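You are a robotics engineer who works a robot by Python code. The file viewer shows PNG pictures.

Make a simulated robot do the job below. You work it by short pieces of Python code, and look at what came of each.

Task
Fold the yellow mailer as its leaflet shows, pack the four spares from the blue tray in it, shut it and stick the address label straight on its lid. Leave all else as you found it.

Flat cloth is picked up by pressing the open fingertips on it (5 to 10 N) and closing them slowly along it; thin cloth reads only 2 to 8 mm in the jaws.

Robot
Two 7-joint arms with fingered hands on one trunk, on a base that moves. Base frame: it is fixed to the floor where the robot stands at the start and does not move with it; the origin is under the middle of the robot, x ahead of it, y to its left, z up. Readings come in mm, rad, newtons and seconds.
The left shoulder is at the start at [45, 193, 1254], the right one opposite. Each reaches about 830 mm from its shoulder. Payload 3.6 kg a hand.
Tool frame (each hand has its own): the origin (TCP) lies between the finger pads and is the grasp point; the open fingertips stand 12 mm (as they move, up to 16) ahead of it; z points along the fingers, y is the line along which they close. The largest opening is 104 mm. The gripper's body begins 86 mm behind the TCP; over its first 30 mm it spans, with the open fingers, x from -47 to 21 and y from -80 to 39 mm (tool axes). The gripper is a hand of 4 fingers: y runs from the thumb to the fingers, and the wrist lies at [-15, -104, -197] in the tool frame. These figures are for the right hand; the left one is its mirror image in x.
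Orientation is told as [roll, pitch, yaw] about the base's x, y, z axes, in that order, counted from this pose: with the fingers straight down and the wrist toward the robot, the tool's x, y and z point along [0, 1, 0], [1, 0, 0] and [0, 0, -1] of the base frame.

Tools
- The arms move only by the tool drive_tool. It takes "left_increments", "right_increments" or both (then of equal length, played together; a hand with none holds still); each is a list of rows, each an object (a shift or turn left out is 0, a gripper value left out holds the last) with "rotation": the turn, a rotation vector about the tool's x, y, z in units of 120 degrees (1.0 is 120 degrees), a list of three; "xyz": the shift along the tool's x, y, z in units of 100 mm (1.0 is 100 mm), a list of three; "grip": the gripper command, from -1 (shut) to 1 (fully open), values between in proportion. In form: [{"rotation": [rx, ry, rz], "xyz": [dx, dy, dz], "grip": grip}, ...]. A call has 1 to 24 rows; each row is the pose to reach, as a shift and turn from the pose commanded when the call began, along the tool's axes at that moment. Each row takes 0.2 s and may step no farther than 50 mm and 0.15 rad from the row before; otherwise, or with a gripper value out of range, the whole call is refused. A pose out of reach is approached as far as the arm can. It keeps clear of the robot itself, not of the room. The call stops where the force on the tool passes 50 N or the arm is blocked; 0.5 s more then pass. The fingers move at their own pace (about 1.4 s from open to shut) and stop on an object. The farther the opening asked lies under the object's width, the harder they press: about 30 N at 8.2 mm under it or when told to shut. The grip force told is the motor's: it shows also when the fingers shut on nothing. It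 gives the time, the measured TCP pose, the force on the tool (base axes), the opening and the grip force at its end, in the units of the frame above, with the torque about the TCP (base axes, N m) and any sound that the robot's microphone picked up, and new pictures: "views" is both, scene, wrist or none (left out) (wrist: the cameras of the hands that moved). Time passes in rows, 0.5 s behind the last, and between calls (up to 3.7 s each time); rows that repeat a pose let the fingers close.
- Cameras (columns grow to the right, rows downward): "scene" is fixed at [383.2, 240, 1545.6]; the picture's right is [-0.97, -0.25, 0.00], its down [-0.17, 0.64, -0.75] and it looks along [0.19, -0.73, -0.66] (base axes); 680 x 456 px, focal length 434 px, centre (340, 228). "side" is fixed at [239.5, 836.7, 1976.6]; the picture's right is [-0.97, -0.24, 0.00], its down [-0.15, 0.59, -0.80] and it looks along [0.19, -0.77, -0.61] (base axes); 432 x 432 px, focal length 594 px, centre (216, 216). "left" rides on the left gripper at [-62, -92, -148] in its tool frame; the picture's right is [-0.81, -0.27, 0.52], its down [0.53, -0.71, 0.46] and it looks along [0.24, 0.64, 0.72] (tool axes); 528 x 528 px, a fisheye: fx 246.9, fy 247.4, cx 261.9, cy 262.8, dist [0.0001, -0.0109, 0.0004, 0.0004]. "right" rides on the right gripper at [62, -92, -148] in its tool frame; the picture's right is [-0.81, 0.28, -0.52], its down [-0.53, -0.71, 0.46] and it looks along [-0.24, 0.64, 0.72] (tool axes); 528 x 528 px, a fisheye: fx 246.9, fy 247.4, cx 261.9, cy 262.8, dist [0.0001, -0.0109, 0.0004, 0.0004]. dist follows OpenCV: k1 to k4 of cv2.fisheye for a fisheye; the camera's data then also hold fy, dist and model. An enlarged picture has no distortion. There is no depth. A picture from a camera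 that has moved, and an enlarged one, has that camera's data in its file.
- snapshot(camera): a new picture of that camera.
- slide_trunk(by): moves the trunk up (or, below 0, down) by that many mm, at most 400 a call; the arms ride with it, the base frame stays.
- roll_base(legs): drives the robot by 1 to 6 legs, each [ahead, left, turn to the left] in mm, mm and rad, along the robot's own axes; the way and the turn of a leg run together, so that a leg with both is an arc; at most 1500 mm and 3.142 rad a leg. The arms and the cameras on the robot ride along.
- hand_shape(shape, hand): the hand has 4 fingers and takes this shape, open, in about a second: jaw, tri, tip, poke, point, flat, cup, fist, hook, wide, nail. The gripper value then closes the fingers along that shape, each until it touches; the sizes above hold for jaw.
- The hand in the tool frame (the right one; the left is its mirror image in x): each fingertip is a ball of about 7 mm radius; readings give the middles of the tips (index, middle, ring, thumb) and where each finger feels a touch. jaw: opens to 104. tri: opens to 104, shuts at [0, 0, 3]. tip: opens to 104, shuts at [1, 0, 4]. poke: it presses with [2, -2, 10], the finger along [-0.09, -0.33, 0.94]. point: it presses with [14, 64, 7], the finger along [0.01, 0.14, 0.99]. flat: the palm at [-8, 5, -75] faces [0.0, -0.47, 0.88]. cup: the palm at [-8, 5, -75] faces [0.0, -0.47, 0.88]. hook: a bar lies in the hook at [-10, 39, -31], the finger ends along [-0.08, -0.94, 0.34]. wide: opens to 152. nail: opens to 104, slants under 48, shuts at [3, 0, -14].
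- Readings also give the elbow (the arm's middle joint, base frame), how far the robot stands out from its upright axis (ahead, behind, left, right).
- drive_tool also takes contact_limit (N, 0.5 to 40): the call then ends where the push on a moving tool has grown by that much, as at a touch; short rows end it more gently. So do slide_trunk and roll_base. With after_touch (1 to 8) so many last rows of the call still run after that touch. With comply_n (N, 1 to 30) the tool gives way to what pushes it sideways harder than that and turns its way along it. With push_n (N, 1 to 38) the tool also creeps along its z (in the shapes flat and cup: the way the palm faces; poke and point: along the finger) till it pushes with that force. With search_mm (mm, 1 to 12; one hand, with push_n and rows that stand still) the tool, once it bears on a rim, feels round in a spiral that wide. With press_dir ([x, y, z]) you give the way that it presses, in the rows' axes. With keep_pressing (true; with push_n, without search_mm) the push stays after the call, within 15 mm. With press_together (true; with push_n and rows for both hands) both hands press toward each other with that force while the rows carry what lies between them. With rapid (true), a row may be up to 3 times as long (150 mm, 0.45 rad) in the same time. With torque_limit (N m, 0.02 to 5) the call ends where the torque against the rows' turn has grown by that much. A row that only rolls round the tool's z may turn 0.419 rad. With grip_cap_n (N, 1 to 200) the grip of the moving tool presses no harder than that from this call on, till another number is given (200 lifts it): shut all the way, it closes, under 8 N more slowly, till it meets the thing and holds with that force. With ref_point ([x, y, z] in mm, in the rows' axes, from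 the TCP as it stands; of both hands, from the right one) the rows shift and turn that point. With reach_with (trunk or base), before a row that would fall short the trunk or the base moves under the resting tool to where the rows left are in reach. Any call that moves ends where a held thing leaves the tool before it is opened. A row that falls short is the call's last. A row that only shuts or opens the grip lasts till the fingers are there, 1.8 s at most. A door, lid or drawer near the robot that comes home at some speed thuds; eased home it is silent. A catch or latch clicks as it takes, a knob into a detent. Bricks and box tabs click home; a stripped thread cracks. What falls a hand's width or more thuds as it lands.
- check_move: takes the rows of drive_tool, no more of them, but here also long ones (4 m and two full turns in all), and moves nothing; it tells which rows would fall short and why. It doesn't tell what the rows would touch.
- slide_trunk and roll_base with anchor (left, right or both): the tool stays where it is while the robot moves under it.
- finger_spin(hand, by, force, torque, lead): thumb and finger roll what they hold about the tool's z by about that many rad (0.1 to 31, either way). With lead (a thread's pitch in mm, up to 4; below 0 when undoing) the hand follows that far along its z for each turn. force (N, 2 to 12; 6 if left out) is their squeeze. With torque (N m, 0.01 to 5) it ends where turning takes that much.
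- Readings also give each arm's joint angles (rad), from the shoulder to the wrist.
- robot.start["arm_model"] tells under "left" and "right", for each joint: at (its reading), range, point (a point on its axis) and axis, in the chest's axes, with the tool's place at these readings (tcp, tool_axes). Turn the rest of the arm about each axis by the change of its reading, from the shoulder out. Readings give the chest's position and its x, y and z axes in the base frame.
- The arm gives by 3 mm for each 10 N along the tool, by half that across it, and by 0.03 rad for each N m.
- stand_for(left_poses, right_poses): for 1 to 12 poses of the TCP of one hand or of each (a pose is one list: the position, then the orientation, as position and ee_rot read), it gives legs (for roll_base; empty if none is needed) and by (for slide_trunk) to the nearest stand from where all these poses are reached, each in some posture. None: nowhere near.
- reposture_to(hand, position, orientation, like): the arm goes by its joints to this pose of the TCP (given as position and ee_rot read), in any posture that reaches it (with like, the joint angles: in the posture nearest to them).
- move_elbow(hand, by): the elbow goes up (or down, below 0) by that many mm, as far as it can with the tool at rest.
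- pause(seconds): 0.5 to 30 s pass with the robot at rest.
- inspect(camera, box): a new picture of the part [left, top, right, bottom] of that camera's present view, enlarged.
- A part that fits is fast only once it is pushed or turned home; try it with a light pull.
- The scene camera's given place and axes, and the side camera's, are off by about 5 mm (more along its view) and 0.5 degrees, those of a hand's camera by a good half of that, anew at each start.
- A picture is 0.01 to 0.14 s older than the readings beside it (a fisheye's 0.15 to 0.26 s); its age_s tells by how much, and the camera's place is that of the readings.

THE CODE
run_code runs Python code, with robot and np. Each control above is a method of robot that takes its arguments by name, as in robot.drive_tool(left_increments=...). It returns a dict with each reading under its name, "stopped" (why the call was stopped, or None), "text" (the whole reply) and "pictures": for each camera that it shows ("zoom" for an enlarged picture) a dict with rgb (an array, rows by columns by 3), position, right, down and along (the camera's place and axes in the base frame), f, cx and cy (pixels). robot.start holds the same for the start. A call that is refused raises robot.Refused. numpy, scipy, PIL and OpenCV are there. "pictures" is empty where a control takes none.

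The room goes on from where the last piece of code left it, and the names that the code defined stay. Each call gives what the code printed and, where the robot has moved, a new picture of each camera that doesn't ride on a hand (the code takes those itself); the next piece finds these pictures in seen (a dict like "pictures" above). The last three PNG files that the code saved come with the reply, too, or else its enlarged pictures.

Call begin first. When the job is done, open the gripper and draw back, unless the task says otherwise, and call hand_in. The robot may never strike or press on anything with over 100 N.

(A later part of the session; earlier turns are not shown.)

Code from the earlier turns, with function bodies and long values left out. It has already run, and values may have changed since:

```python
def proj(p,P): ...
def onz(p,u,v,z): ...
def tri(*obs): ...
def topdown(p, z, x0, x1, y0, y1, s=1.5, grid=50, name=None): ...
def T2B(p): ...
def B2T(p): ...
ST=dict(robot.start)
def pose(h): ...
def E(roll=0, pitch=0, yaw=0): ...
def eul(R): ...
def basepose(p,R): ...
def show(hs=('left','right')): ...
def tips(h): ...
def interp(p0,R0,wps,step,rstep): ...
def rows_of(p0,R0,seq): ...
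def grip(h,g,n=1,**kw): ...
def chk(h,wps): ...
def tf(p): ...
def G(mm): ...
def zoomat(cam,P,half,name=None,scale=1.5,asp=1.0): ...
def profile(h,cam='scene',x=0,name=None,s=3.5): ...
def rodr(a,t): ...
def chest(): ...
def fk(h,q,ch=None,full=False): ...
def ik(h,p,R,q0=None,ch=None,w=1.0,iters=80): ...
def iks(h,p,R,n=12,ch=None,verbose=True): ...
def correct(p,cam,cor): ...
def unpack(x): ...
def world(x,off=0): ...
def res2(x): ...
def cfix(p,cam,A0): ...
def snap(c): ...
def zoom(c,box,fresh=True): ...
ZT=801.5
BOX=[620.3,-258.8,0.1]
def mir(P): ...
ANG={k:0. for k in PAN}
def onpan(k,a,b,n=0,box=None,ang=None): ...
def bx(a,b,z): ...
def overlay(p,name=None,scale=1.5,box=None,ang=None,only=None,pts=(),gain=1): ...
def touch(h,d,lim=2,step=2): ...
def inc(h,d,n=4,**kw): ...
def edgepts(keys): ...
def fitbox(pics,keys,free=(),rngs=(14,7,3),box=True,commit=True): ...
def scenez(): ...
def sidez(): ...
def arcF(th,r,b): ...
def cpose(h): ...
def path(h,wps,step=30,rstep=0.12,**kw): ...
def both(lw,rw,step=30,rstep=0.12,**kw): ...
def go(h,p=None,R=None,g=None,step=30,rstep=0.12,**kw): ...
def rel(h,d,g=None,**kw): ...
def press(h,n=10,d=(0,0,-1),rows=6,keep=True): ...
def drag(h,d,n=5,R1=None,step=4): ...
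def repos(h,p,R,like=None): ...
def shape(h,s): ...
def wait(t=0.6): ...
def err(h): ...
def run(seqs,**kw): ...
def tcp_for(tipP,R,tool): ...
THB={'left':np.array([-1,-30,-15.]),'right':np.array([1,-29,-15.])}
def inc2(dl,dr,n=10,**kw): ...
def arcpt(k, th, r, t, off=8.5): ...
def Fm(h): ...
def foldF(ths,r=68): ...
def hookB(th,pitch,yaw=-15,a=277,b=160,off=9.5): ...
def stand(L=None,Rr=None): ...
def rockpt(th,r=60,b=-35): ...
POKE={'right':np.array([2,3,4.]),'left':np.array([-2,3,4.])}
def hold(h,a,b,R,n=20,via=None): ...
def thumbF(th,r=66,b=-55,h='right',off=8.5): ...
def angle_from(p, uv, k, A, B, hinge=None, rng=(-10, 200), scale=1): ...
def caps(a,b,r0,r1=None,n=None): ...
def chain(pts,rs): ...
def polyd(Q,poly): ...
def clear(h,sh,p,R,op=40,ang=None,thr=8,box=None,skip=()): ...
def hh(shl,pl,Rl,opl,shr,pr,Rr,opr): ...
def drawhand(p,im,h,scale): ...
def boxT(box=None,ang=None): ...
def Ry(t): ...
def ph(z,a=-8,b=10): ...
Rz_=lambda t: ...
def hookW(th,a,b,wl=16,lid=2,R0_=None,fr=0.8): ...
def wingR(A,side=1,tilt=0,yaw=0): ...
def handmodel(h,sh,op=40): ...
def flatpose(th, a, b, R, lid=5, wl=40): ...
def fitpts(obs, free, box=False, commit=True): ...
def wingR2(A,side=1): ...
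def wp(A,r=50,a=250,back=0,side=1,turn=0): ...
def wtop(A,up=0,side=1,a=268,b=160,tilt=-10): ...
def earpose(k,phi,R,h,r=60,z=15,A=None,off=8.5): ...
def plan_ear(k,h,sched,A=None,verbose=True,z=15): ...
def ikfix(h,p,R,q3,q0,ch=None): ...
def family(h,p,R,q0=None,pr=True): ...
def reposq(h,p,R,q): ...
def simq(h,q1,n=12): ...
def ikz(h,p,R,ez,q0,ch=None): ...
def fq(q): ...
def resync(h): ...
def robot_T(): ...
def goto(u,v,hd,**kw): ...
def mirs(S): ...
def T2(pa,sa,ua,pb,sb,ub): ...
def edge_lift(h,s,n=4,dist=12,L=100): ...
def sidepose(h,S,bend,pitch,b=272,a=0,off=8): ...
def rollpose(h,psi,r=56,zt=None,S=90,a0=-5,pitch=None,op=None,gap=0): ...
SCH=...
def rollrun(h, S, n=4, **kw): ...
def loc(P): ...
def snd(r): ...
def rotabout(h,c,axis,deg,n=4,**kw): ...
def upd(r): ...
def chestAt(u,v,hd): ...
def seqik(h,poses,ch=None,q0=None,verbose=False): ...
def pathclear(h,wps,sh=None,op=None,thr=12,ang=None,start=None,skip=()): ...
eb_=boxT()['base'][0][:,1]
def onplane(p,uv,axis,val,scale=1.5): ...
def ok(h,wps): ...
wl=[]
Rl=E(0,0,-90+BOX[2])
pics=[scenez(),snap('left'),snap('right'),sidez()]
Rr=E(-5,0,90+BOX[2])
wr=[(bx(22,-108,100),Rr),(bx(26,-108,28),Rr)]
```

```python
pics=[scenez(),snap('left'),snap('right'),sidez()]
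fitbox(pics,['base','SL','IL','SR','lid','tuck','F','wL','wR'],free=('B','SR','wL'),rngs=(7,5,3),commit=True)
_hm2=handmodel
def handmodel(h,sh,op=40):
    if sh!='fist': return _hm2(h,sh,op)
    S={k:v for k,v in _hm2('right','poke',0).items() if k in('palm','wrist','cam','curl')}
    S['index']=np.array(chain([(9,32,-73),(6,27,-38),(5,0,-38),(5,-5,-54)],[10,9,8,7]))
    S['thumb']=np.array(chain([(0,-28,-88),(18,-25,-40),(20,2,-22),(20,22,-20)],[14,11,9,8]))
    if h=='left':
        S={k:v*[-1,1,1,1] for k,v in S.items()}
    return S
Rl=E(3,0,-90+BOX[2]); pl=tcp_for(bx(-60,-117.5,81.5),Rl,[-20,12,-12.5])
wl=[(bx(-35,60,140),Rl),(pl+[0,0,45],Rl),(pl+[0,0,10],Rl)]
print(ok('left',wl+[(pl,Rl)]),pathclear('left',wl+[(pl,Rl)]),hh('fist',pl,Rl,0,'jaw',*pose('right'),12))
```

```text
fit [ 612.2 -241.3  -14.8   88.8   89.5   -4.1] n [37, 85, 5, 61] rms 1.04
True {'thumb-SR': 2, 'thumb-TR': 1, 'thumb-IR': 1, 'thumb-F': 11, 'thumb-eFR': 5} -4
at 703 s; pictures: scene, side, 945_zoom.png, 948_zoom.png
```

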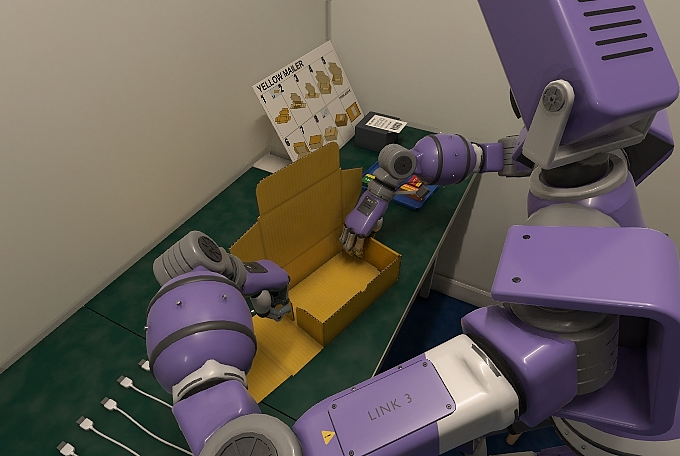

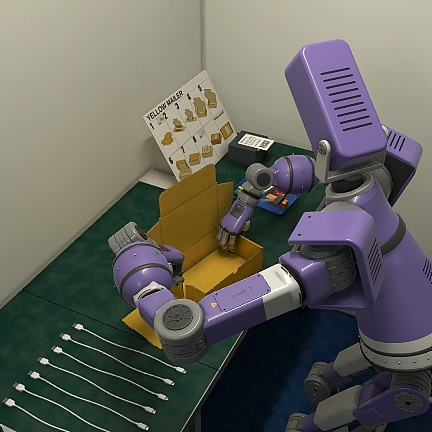

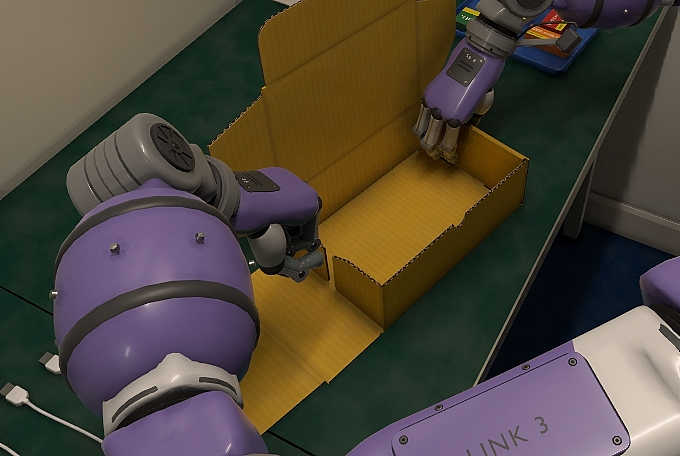

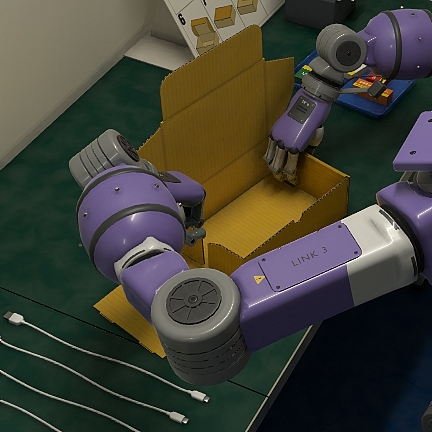

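```python
for roll in (8,12,16,20):
  for a_ in (-60,-64):
    Rl=E(roll,0,-90+BOX[2]); pl=tcp_for(bx(a_,-117.5,81.5),Rl,[-20,12,-12.5])
    print(roll,a_,hh('fist',pl,Rl,0,'jaw',*pose('right'),12),clear('left','fist',pl,Rl,0,thr=10),seqik('left',[(pl,Rl)]))
```

```text
8 -60 1 {'thumb-eFR': 5, 'thumb-SR': 2, 'thumb-TR': 0, 'thumb-IR': 1} [(0.0, 0.41, 981)]
8 -64 5 {'thumb-F': 7, 'thumb-eFR': 5, 'thumb-SR': 2, 'thumb-TR': 0, 'thumb-IR': 1} [(0.0, 0.41, 978)]
12 -60 4 {'thumb-F': 10, 'thumb-eFR': 5, 'thumb-SR': 2, 'thumb-TR': 0, 'thumb-IR': 0} [(0.0, 0.44, 968)]
12 -64 8 {'thumb-F': 7, 'thumb-eFR': 5, 'thumb-SR': 2, 'thumb-TR': 0, 'thumb-IR': 0} [(0.0, 0.43, 966)]
16 -60 8 {'thumb-F': 9, 'thumb-eFR': 5, 'thumb-SR': 2, 'thumb-TR': 0, 'thumb-IR': 0} [(0.0, 0.47, 957)]
16 -64 12 {'thumb-F': 6, 'thumb-eFR': 5, 'thumb-SR': 2, 'thumb-TR': 0, 'thumb-IR': 0} [(0.0, 0.46, 955)]
20 -60 10 {'thumb-F': 9, 'thumb-eFR': 5, 'thumb-SR': 2, 'thumb-TR': 0, 'thumb-IR': 0} [(0.0, 0.5, 947)]
20 -64 14 {'thumb-F': 6, 'thumb-eFR': 4, 'thumb-SR': 2, 'thumb-TR': 0, 'thumb-IR': 0} [(0.0, 0.49, 945)]
at 703 s; pictures: none, as the robot has not moved
```

```python
Rl=E(16,0,-90+BOX[2]); pl=tcp_for(bx(-63,-117.5,81.5),Rl,[-20,12,-12.5])
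wl=[(bx(-45,60,140),Rl),(pl+[0,0,45],Rl),(pl+[0,0,10],Rl)]
if ok('left',wl):
    print(pathclear('left',wl)); path('left',wl); show()
    zoomat('right',bx(-62,-118,82),32,'r1.png',scale=1.4)
    print(loc(tips('left')[3]))
```

```text
{'thumb-SR': 12, 'thumb-TR': 10, 'thumb-IR': 10}
left p [ 546.4 -333.5  887.4] eul [  16.1    0.2 -104.5] F [-0.6 -0.1 -0.3] open 0.1 gF 0.0 fist q [1.59, 0.31, -1.5, 1.99, -2.09, 0.99, 2.86]
right p [ 606.  -366.1  826.3] eul [-5.   0.1 75.3] F [0.3 0.8 0.6] open 10.8 gF 4.0 jaw q [0.76, 0.94, -0.56, 2.01, -1.86, 1.1, 2.44]
[ -64.3 -124.4   97.9]
at 707 s; pictures: scene, side, r1.png
```

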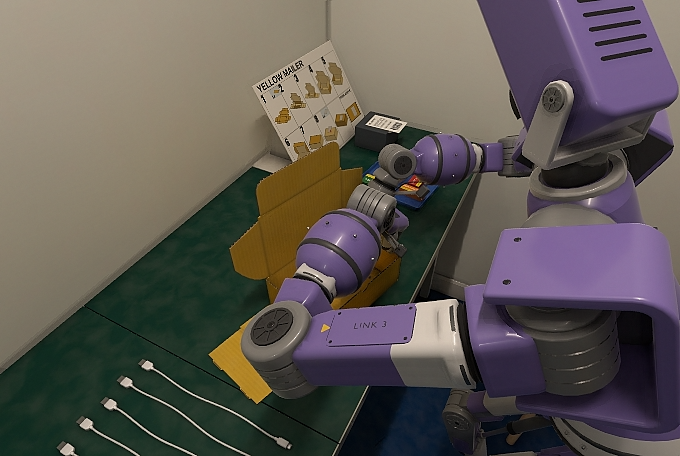

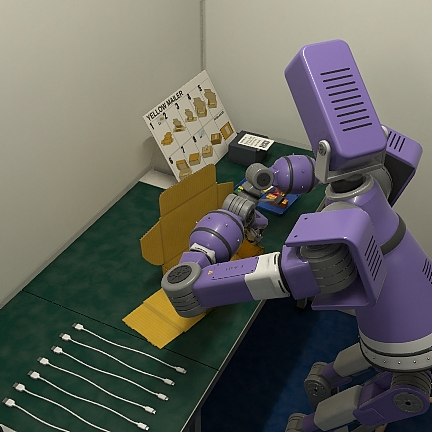

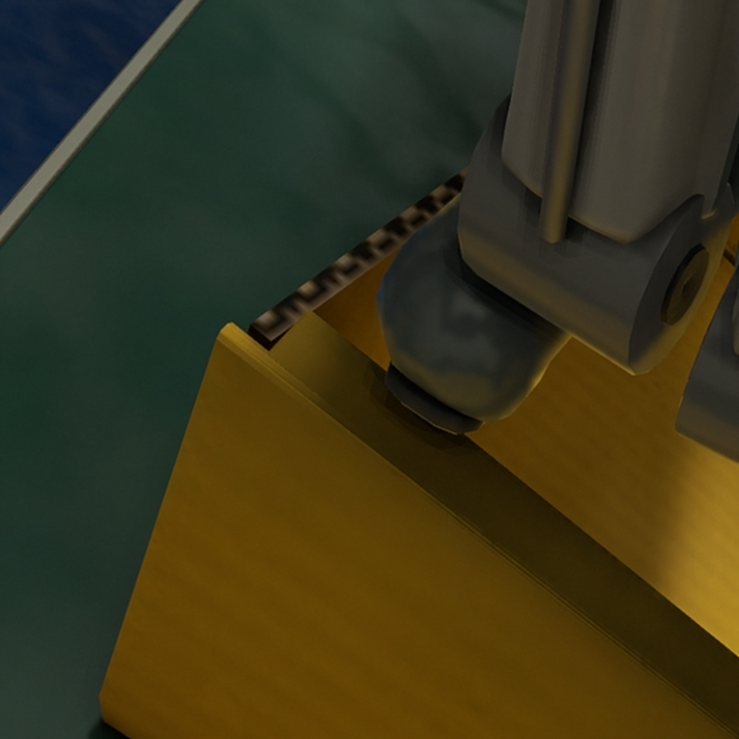

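```python
rel('left',-eb_*2,step=2)
touch('left',[0,0,-16],lim=2,step=1.5); print(loc(tips('left')[3]),ST['left_touch'],Fm('left'))
zoomat('right',bx(-66,-118,80),20,'r0.png',scale=1.2)
for i in range(6):
    r=rel('left',[0,0,-3],step=1.5); print(i,loc(pose('left')[0]),loc(tips('left')[3]),Fm('left'),Fm('right'),ST['right_opening'])
    if Fm('left')[2]>20: break
zoomat('right',bx(-66,-118,80),20,'r1.png',scale=1.2); print(ST['left_touch'])
```

```text
STOPPED: stopped in row 10 (left hand): the force on the tool changed by as much as was asked; the commanded pose now l
[ -62.1 -126.    87.1] [None, None, None, [-20.7, 9.5, -14.0]] [ 0.8 -0.1 -0.2]
0 [ -40.  -107.8   74. ] [ -64.  -126.8   88.6] [1.2 0.2 5.3] [ 0.9 -0.1  0.5] 7.3
1 [ -39.4 -108.    72.9] [ -63.8 -127.9   87.7] [1.7 1.1 8.2] [ 0.6 -0.2  0.6] 7.3
2 [ -38.9 -109.8   71.3] [ -63.3 -129.6   86.2] [-0.2  1.8 13.9] [ 1.2 -0.4 -1.3] 7.3
   SOUND: heard: click, click
  >> heard: click, click
3 [ -39.9 -109.2   69.7] [ -63.8 -129.2   85.4] [ 0.5  2.5 19.9] [ 0.9 -1.3 -0.7] 8.3
4 [ -39.8 -109.7   69.5] [ -63.7 -129.7   85.3] [ 0.8  2.5 24.3] [ 0.8 -1.2  0.3] 8.3
[None, None, None, [-20.6, 10.4, -14.7]]
at 714 s; pictures: scene, side, r0.png, r1.png
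```

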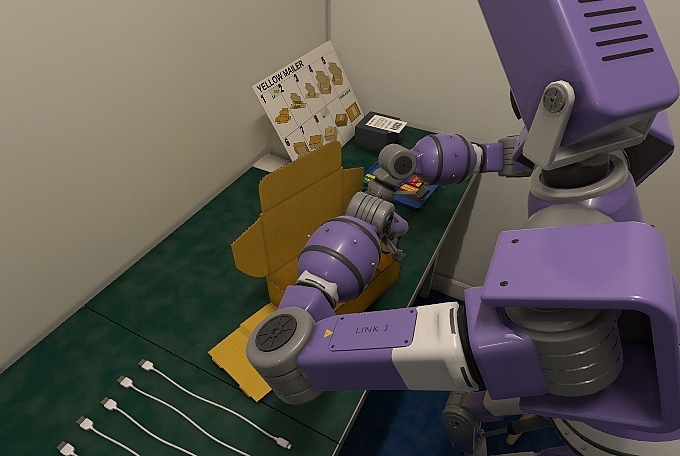

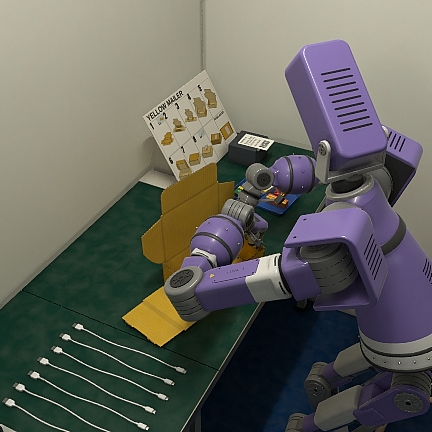

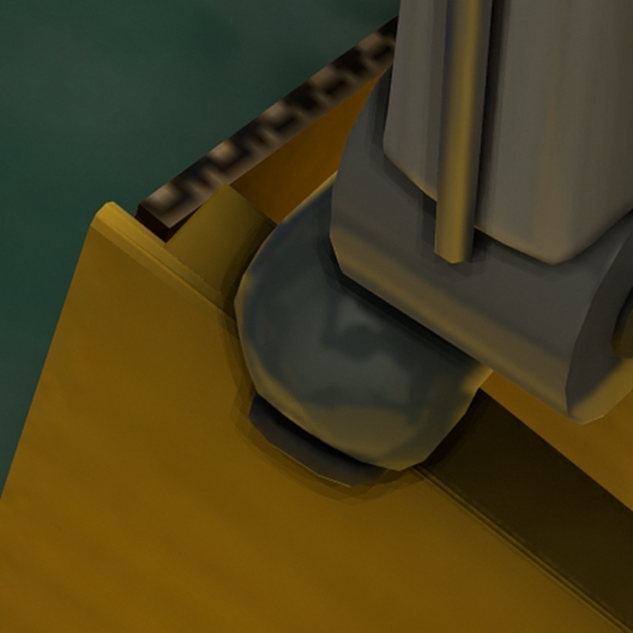

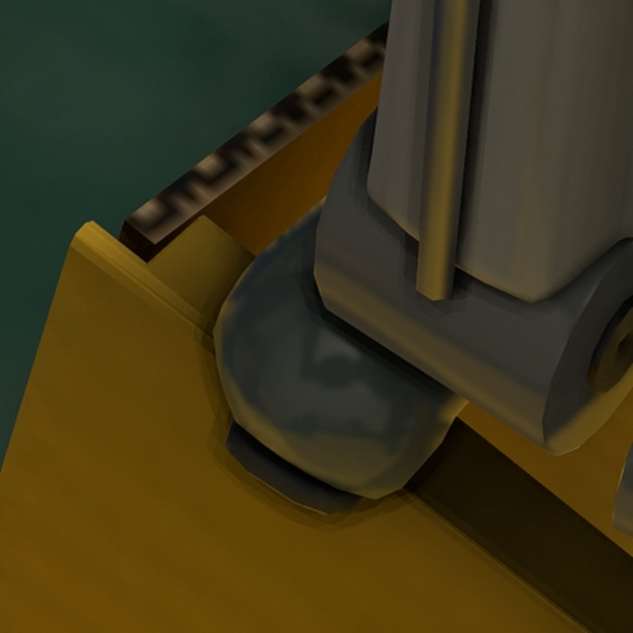

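```python
wait(8)
rel('left',[0,0,30],step=5); resync('left'); show()
grip('right',G(40),n=3); wait(2)
zoomat('right',bx(-66,-118,80),20,'r1.png',scale=1.2)
Rl=E(0,-6,-90+BOX[2])
wl=[(cpose('left')[0]+[0,0,30],cpose('left')[1]),(bx(-35,60,135),E(10,-6,-90+BOX[2])),(bx(-10,235,110),Rl)]
if ok('left',wl): print(pathclear('left',wl)); path('left',wl)
zoomat('left',bx(-42,-117,3),25,'l1.png',scale=1.3); show()
```

```text
left p [ 546.4 -335.1  890.6] eul [  16.1    0.2 -104.6] F [0.4 0.1 0.4] open 0.1 gF 0.0 fist q [1.57, 0.3, -1.48, 1.98, -2.09, 1.01, 2.85]
right p [ 606.2 -366.   826.7] eul [-5.   0.1 75.3] F [ 1.1 -0.6  0.7] open 8.7 gF 3.7 jaw q [0.76, 0.94, -0.56, 2.01, -1.86, 1.1, 2.45]
{}
left p [660.4 -13.  914.1] eul [   0.2   -6.2 -104.6] F [-0.1 -0.   0.3] open 0.1 gF 0.0 fist q [1.58, 0.87, -1.19, 1.45, -1.12, 1.4, 1.75]
right p [ 605.9 -366.   826.7] eul [-5.   0.1 75.3] F [-0.5  0.9  0.3] open 40.0 gF 0.2 jaw q [0.76, 0.94, -0.56, 2.01, -1.86, 1.1, 2.45]
at 731 s; pictures: scene, side, r1.png, l1.png
```

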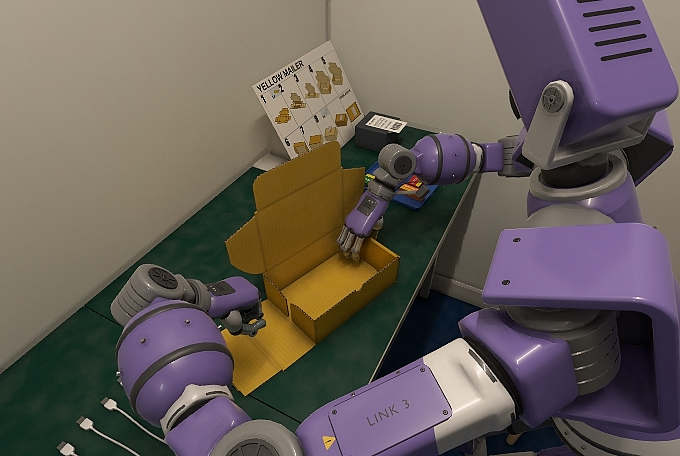

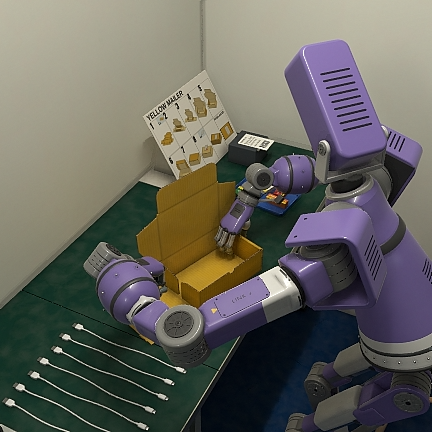

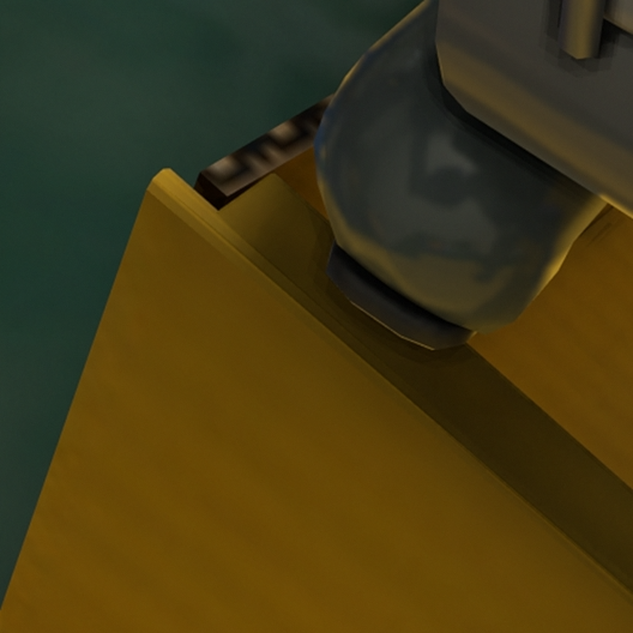

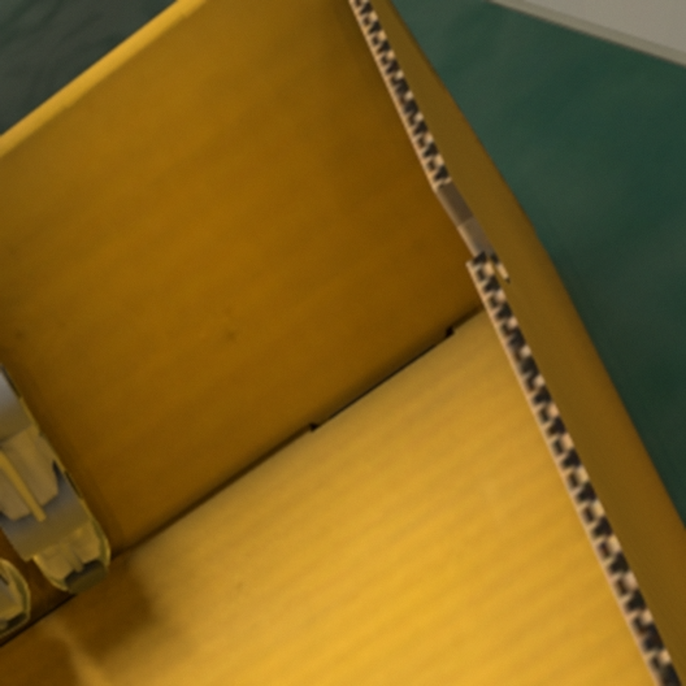

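```python
ANG.update(TR=90,IR=90,SR=90)
BOX[:]=[620,-240,-18]
pics=[scenez(),snap('left'),snap('right'),sidez()]
fitbox(pics,['base','SL','IL','SR','lid','tuck','F','wL','wR'],free=('B','SR','wL'),rngs=(14,7,3),commit=True)
overlay(pics[0],'s1.png',scale=1.5)
p=snap('scene'); print(onz(p,87,306,ZT),onz(p,300,444,ZT), bx(0,287,0),bx(-73,284,0))
print([loc(t) for t in tips('right')])
```

```text
fit [ 617.7 -242.1  -18.9   88.1   89.2   -3. ] n [55, 70, 8, 49] rms 0.62
[1062.2   43.1  801.5] [508.4  75.2 801.5] [710.4  29.5 802.5] [640.4  50.3 802.5]
[array([ 20.8, -94.5,  19.7]), array([ 38. , -94.1,  20.9]), array([ 54.4, -92. ,  26.7]), array([  32.1, -148.2,   21.2])]
at 731 s; pictures: s1.png
```

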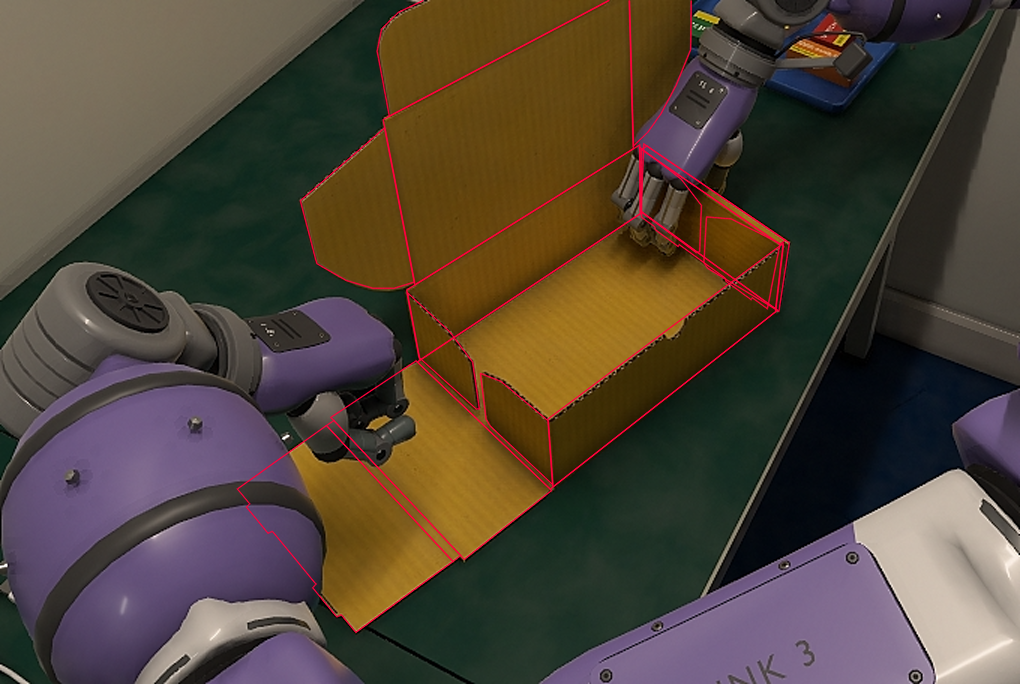

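```python
ea_=boxT()['base'][0][:,0]; eb_=boxT()['base'][0][:,1]; eb=eb_; ea=ea_
Rr=cpose('right')[1]
wr=[(cpose('right')[0]+[0,0,45]-ea_*8,Rr),(bx(0,-118,120),Rr),(bx(-10,-60,125),E(0,-8,90+BOX[2]+4))]
if ok('right',wr): print(pathclear('right',wr)); path('right',wr,step=20)
shape('right','poke')
Rh=E(0,-14,90+BOX[2]+4)
print(pathclear('right',[(tcp_for(bx(-5,-28,9),Rh,POKE['right']),Rh)]))
hold('right',-5,-28,Rh,n=18)
Rn=E(0,-6,-90+BOX[2])
Lp=[(tcp_for(bx(0,297,8),Rn,THB['left']),Rn)]+[sidepose('left',*s) for s in[(2,14,-14),(45,30,-18),(92,48,-22)]]+[rollpose('left',**s)[:2] for s in SCH[::2]+SCH[-1:]]
print(seqik('left',Lp)); print([hh('jaw',p,R,60,'poke',*pose('right'),0) for p,R in Lp])
```

```text
{'index-IR': 12, 'itip-IR': 12}
{'itip-base': 1, 'itip-table': 3}
STOPPED: stopped in row 7 (right hand): the force on the tool changed by as much as was asked; the commanded pose now l
right p [ 607.3 -266.5  812.3] eul [  0.2 -14.6  75.2] F [ 0.9  2.6 16.7] open 0.0 gF 0.1 poke q [0.73, 0.72, -0.59, 1.9, -1.8, 0.98, 2.37]
[[4.9, 2.2, 10.5], None, None, None]
[(0.0, 0.59, 1081), (0.0, 0.55, 1076), (0.0, 0.66, 1118), (0.0, 0.93, 1103), (0.0, 0.41, 1118), (0.0, 0.68, 1100), (0.0, 0.75, 1070), (0.0, 0.85, 1083), (0.0, 0.87, 1083), (0.0, 0.86, 1082), (0.0, 0.86, 1087)]
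[207, 186, 134, 29, 204, 105, 59, 49, 48, 56, 57]
at 740 s; pictures: scene, side
```

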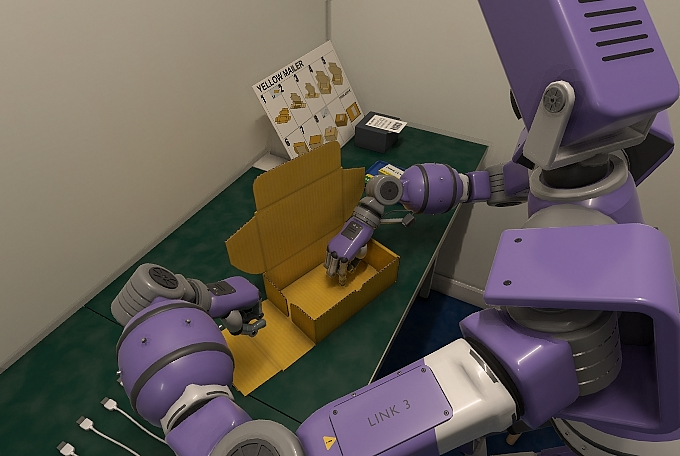

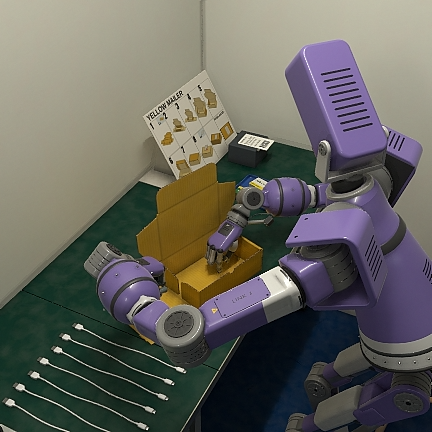

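```python
shape('left','nail'); grip('left',G(46),n=2,grip_cap_n=20)
pics=[scenez(),snap('left'),snap('right'),sidez()]
fitbox(pics,['base','SL','IL','SR','lid','tuck','F','wL','wR'],free=('B','wL'),rngs=(7,3),commit=True)
ea_=boxT()['base'][0][:,0]; eb_=boxT()['base'][0][:,1]; eb=eb_; ea=ea_
THB['left']=np.array(ST['left_fingertips'][3]); print(THB)
Rn=E(0,-6,-90+BOX[2]); P=tcp_for(bx(0,297,22),Rn,THB['left'])
w=[(P+[0,0,50],Rn),(P,Rn)]
if ok('left',w):
    path('left',w,step=18); err('left'); print([loc(t) for t in tips('left')[[0,3]]])
    touch('left',[0,0,-20],lim=1.5,step=1); show('left'); print([loc(t) for t in tips('left')[[0,3]]],ST['left_touch'])
    z=zoomat('left',pose('left')[0],55,'a.png')
```

```text
fit [ 618.5 -242.5  -18.9   88.4   -2.7] n [62, 64, 28, 55] rms 0.78
{'left': array([ -0.7, -30.2, -13.7]), 'right': array([  1.3, -31.6, -14.9])}
left meas-cmd [ 0.4 -0.8  0.7]
[array([ -0.2, 236.3,  28.9]), array([  0.5, 296.4,  22.7])]
STOPPED: stopped in row 20 (left hand): the force on the tool changed by as much as was asked; the commanded pose now l
left p [705.4   7.6 797.1] eul [   0.3   -5.8 -108.6] F [-0.3  0.5  2.8] open 44.7 gF 0.0 nail q [1.51, 0.58, -1.23, 0.83, -1.17, 1.47, 1.29]
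[array([ -0.2, 236. ,  11.3]), array([  0.5, 297.1,   4.9])] [None, None, None, [2.4, -32.4, -7.2]]
at 750 s; pictures: scene, side, a.png
```

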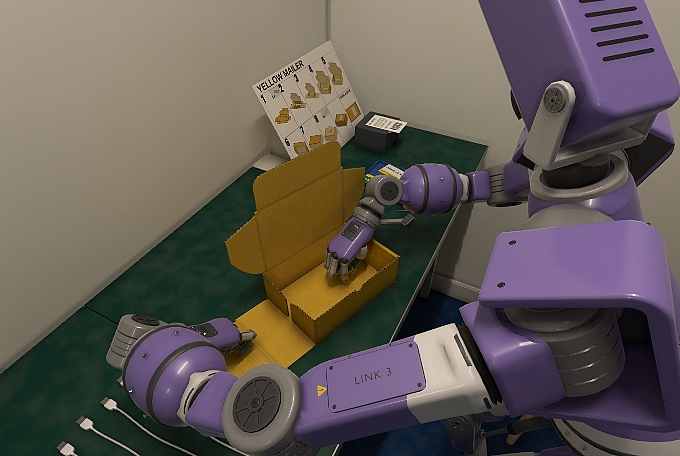

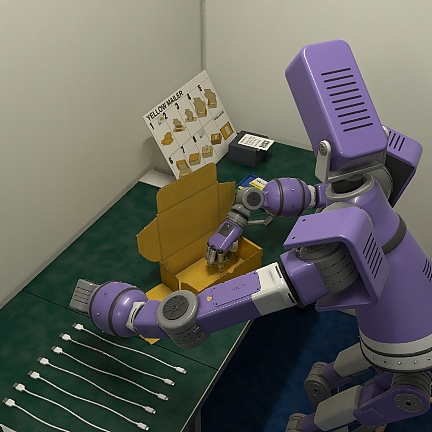

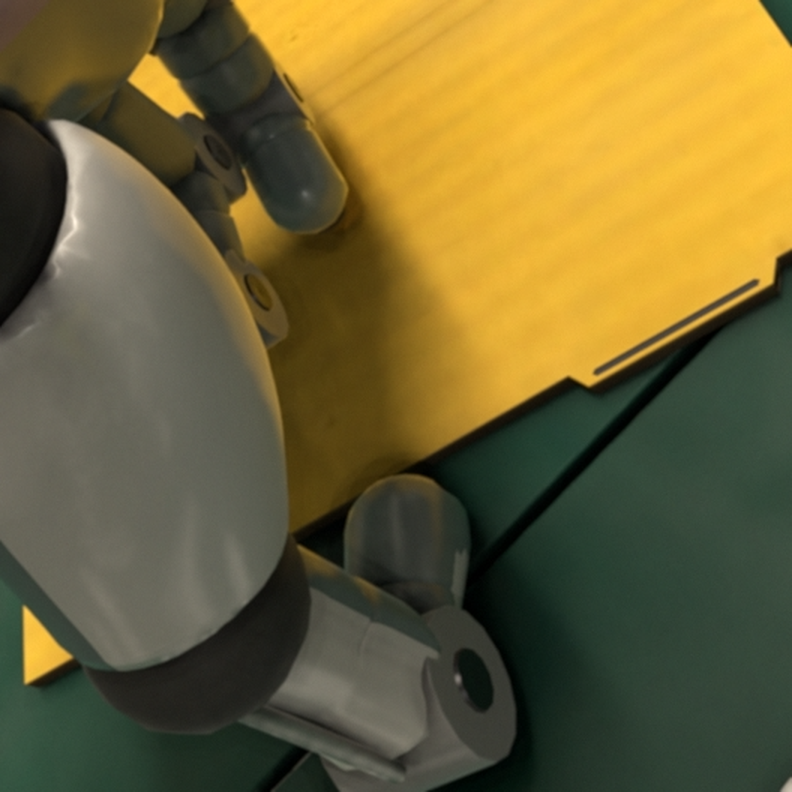

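```python
press('left',2,rows=4,keep=False); show('left')
r=rel('left',-eb*18,step=1,contact_limit=5); show('left'); print(ST['left_touch'],loc(tips('left')[3]))
p,R=cpose('left')
r=run({'left':[(p,R,None)]*5},push_n=6,press_dir=[float(v) for v in R.T@-eb]); show('left'); print(ST['left_touch'],loc(tips('left')[3]))
p,R=cpose('left')
r=run({'left':[(p+[0,0,z]-eb*(160-np.sqrt(160**2-z*z)),R,None) for z in np.arange(1.5,19,1.5)]},push_n=6,press_dir=[float(v) for v in R.T@-eb]); show('left'); print(ST['left_touch'],loc(tips('left')[3]))
z=zoomat('left',pose('left')[0],55,'a.png')
```

```text
left p [705.6   7.1 797. ] eul [   0.5   -5.8 -108.6] F [-0.2 -1.   2.5] open 46.5 gF 0.1 nail q [1.51, 0.58, -1.23, 0.83, -1.17, 1.47, 1.29]
STOPPED: stopped in row 13 (left hand): the force on the tool changed by as much as was asked; the commanded pose now l
left p [704.1   1.9 796.1] eul [   0.6   -5.7 -108.3] F [1.5 2.9 1.5] open 46.3 gF 0.2 nail q [1.5, 0.59, -1.23, 0.88, -1.18, 1.45, 1.33]
[None, None, None, [1.4, -27.8, -6.9]] [  0.5 291.2   5.3]
left p [704.    1.5 796.3] eul [   0.1   -5.7 -108.7] F [1.  6.4 2.1] open 46.3 gF 0.1 nail q [1.5, 0.58, -1.23, 0.86, -1.18, 1.46, 1.32]
[None, None, None, [1.0, -28.6, -6.9]] [  0.9 290.8   5.5]
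left p [701.9   1.1 814.7] eul [   0.1   -5.8 -108.7] F [3.  6.5 0.5] open 45.8 gF 0.1 nail q [1.52, 0.62, -1.23, 0.93, -1.17, 1.46, 1.37]
[None, None, None, [1.5, -25.7, -5.9]] [ -1.4 288.5  24.4]
at 759 s; pictures: scene, side, a.png
```

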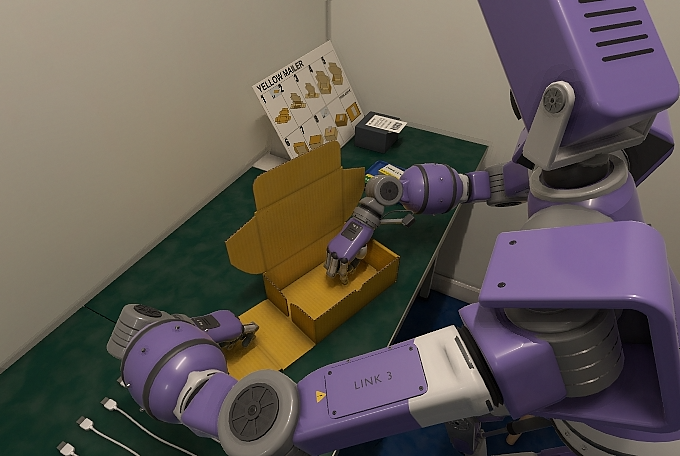

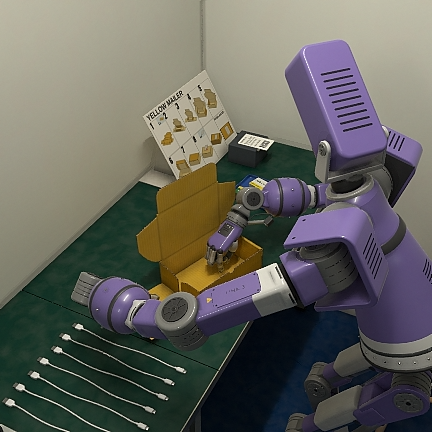

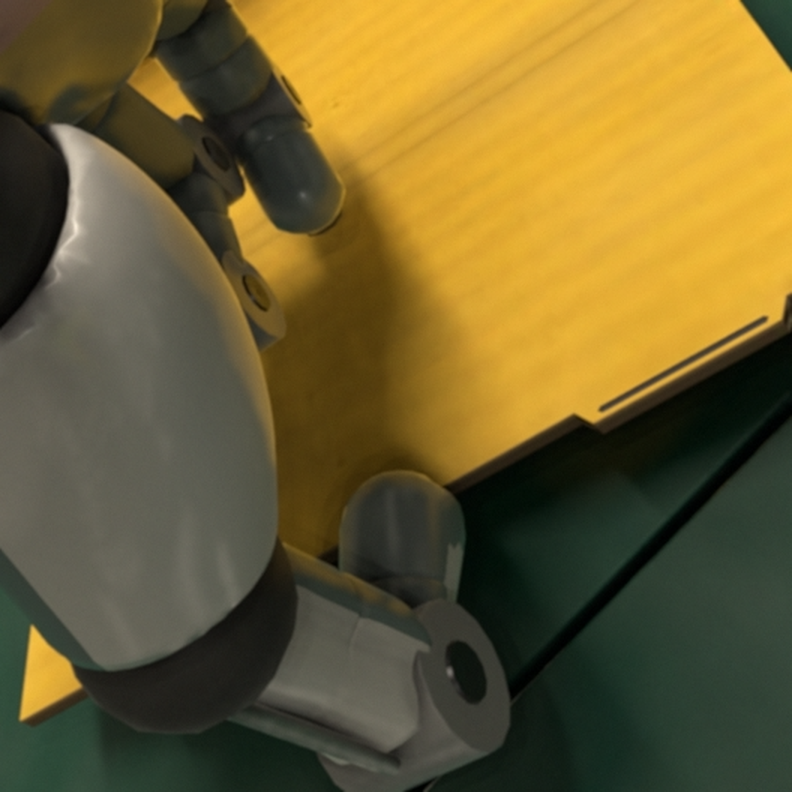

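```python
for i in range(5):
    if not edge_lift('left',1): break
show()
rel('left',eb*38+[0,0,-8],step=5); wait(0.8); resync('left')
ANG.update(SL=1,TL=3.5,IL=3.5)
Lp_=snap('left'); ZS=scenez()
overlay(Lp_,'a.png',1.8); overlay(ZS,'b.png');
```

```text
contact [  1.2 281.4  27.3] [0.7 4.3 0.2] [None, None, None, [2.4, -25.4, -6.0]]
contact [  1.8 278.5  39.3] [1.5 3.7 0.6] [None, None, None, [1.9, -25.7, -5.9]]
contact [  1.2 272.2  50.9] [2.4 3.2 1.1] [None, None, None, [2.0, -25.5, -6.2]]
contact [ -0.4 266.9  60.8] [1.2 3.2 0.9] [None, None, None, [2.3, -25.8, -6.3]]
contact [  1.5 251.1  64.2] [-0.3  0.5 -0.4] None
left p [692.7 -30.7 861.4] eul [   0.2   -5.9 -108.7] F [-0.3  0.5 -0.4] open 46.2 gF 0.1 nail q [1.56, 0.68, -1.22, 1.17, -1.17, 1.44, 1.57]
right p [ 608.1 -267.1  813.2] eul [  0.2 -14.6  75.1] F [-2.   2.9 18.2] open 0.0 gF 0.2 poke q [0.73, 0.72, -0.59, 1.9, -1.8, 0.98, 2.37]
at 773 s; pictures: scene, side, a.png, b.png
```

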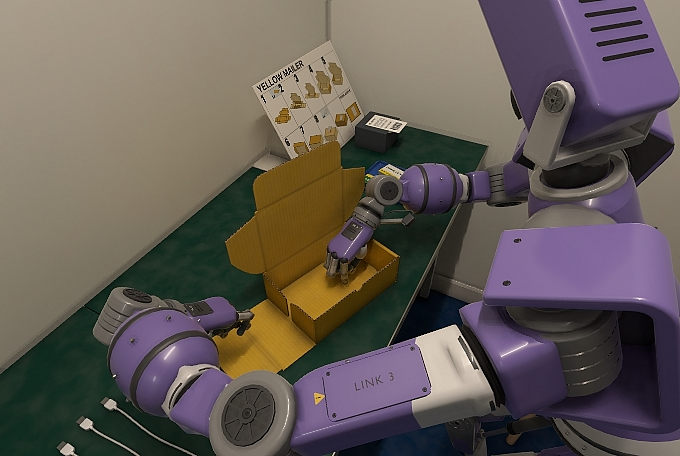

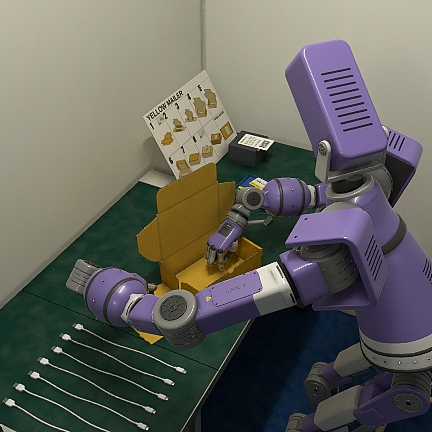

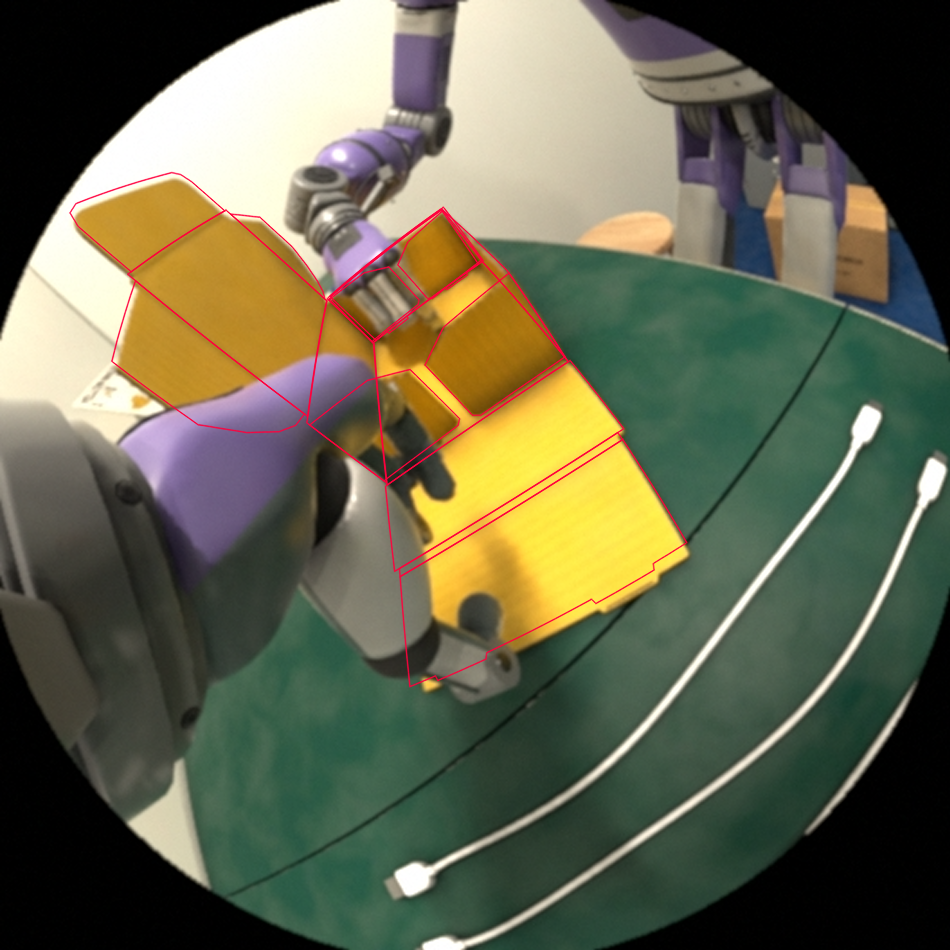

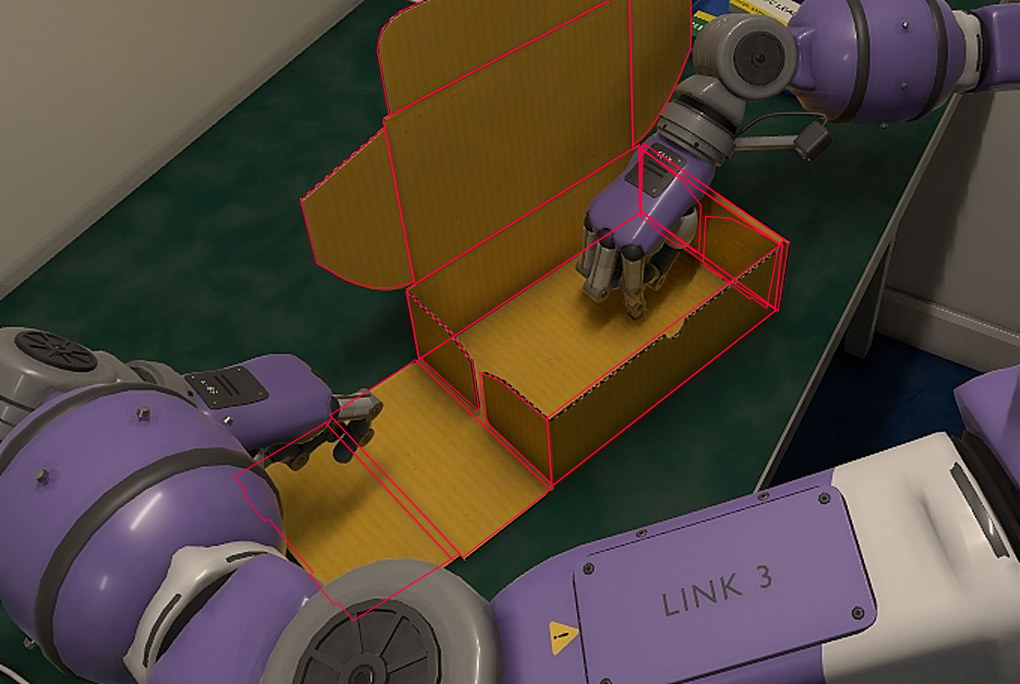

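```python
x=fitbox([ZS,Lp_,sidez(),snap('right')],['SL','IL'],free=['SL','IL'],rngs=(9,5,3),box=False)
print(loc(onpan('IL',0,284.3)))
z=zoomat('left',onpan('IL',-50,280),45); overlay(z,'a.png',1.5)
z=zoomat('scene',onpan('IL',30,270),70); overlay(z,'b.png',1.5)
```

```text
fit [ 618.5 -242.5  -18.9   -3.1    3. ] n [12, 23, 10] rms 0.37
[  0.  284.    0.3]
at 773 s; pictures: a.png, b.png
```

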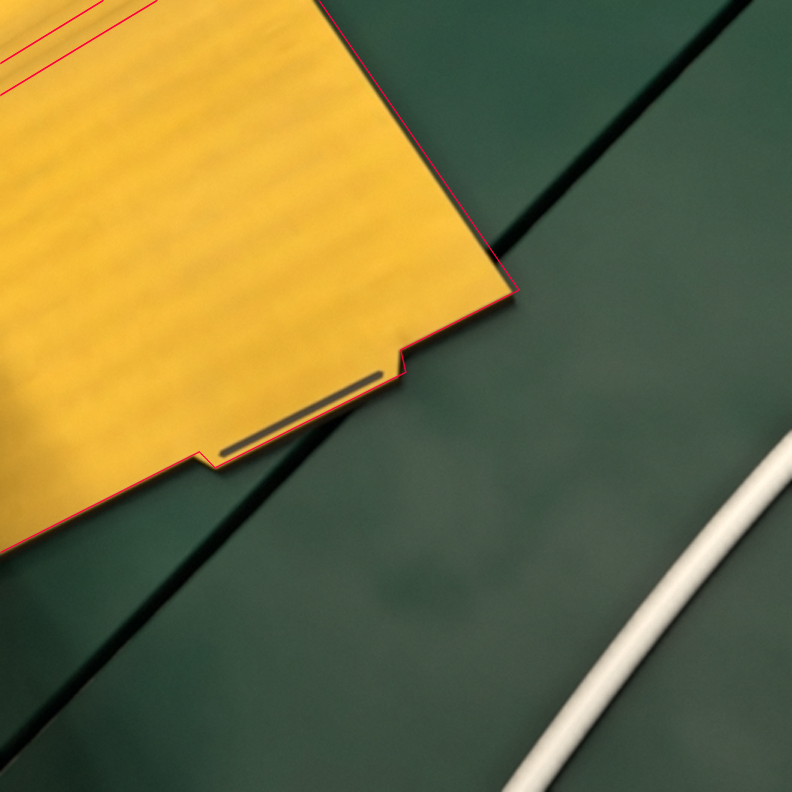

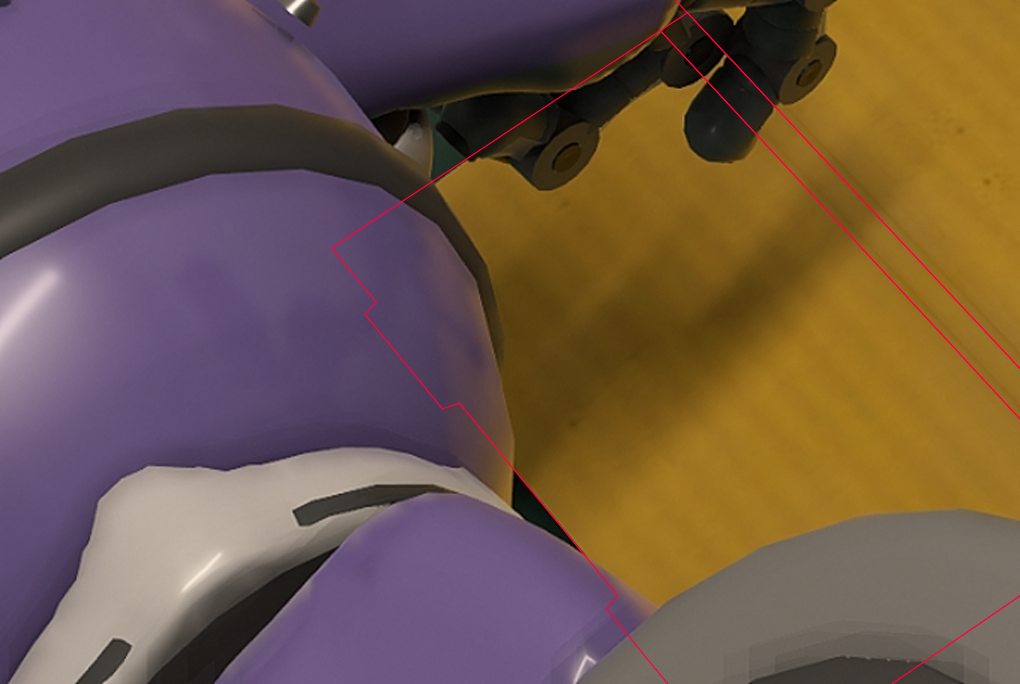

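```python
ANG.update(SL=0,TL=0,IL=0)
Rn=E(0,-6,-90+BOX[2]); P=tcp_for(bx(0,297,14),Rn,THB['left'])
path('left',[(P+[0,0,30],Rn),(P,Rn)],step=10)
touch('left',[0,0,-14],lim=1.5,step=1); print(loc(tips('left')[3]),ST['left_touch'])
press('left',2,rows=4,keep=False)
r=rel('left',-eb*18,step=1,contact_limit=5); print(ST['left_touch'],loc(tips('left')[3]))
p,R=cpose('left')
r=run({'left':[(p,R,None)]*5},push_n=7,press_dir=[float(v) for v in R.T@-eb])
p,R=cpose('left')
r=run({'left':[(p+[0,0,z]-eb*(160-np.sqrt(160**2-z*z)),R,None) for z in np.arange(1.5,19,1.5)]},push_n=7,press_dir=[float(v) for v in R.T@-eb]); show('left'); print(ST['left_touch'],loc(tips('left')[3]))
for i in range(3):
    if not edge_lift('left',1,n=6.5): break
ANG.update(SL=5,TL=14,IL=14)
Lp_=snap('left'); ZS=scenez()
fitbox([ZS,Lp_,sidez()],['SL','IL'],free=['SL','TL','IL'],rngs=(14,7,3),box=False)
overlay(Lp_,'a.png',1.8);
```

```text
STOPPED: stopped in row 11 (left hand): the force on the tool changed by as much as was asked; the commanded pose now l
[ -2.7 298.1   6.5] [None, None, None, [3.0, -33.3, -7.2]]
STOPPED: stopped in row 14 (left hand): the force on the tool changed by as much as was asked; the commanded pose now l
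[None, None, None, [2.7, -27.8, -7.4]] [ -2.  289.6   6.8]
left p [700.7   1.7 814.2] eul [   0.2   -5.8 -108.6] F [ 3.3  7.3 -0.1] open 45.7 gF 0.0 nail q [1.51, 0.62, -1.22, 0.94, -1.18, 1.46, 1.37]
[None, None, None, [2.1, -24.9, -5.8]] [ -2.5 288.3  23.5]
contact [  0.5 279.8  27.8] [1.6 4.5 1.2] [None, None, None, [2.5, -26.2, -6.2]]
contact [ -0.9 275.8  38.7] [2.1 5.8 1.6] [None, None, None, [2.5, -24.5, -6.9]]
contact [ -0.9 267.4  50.7] [2.1 4.3 1.5] [None, None, None, [2.1, -26.1, -5.7]]
fit [ 618.5 -242.5  -18.9   -2.7   38.9    4.1] n [10, 16] rms 0.3
at 792 s; pictures: scene, side, a.png
```

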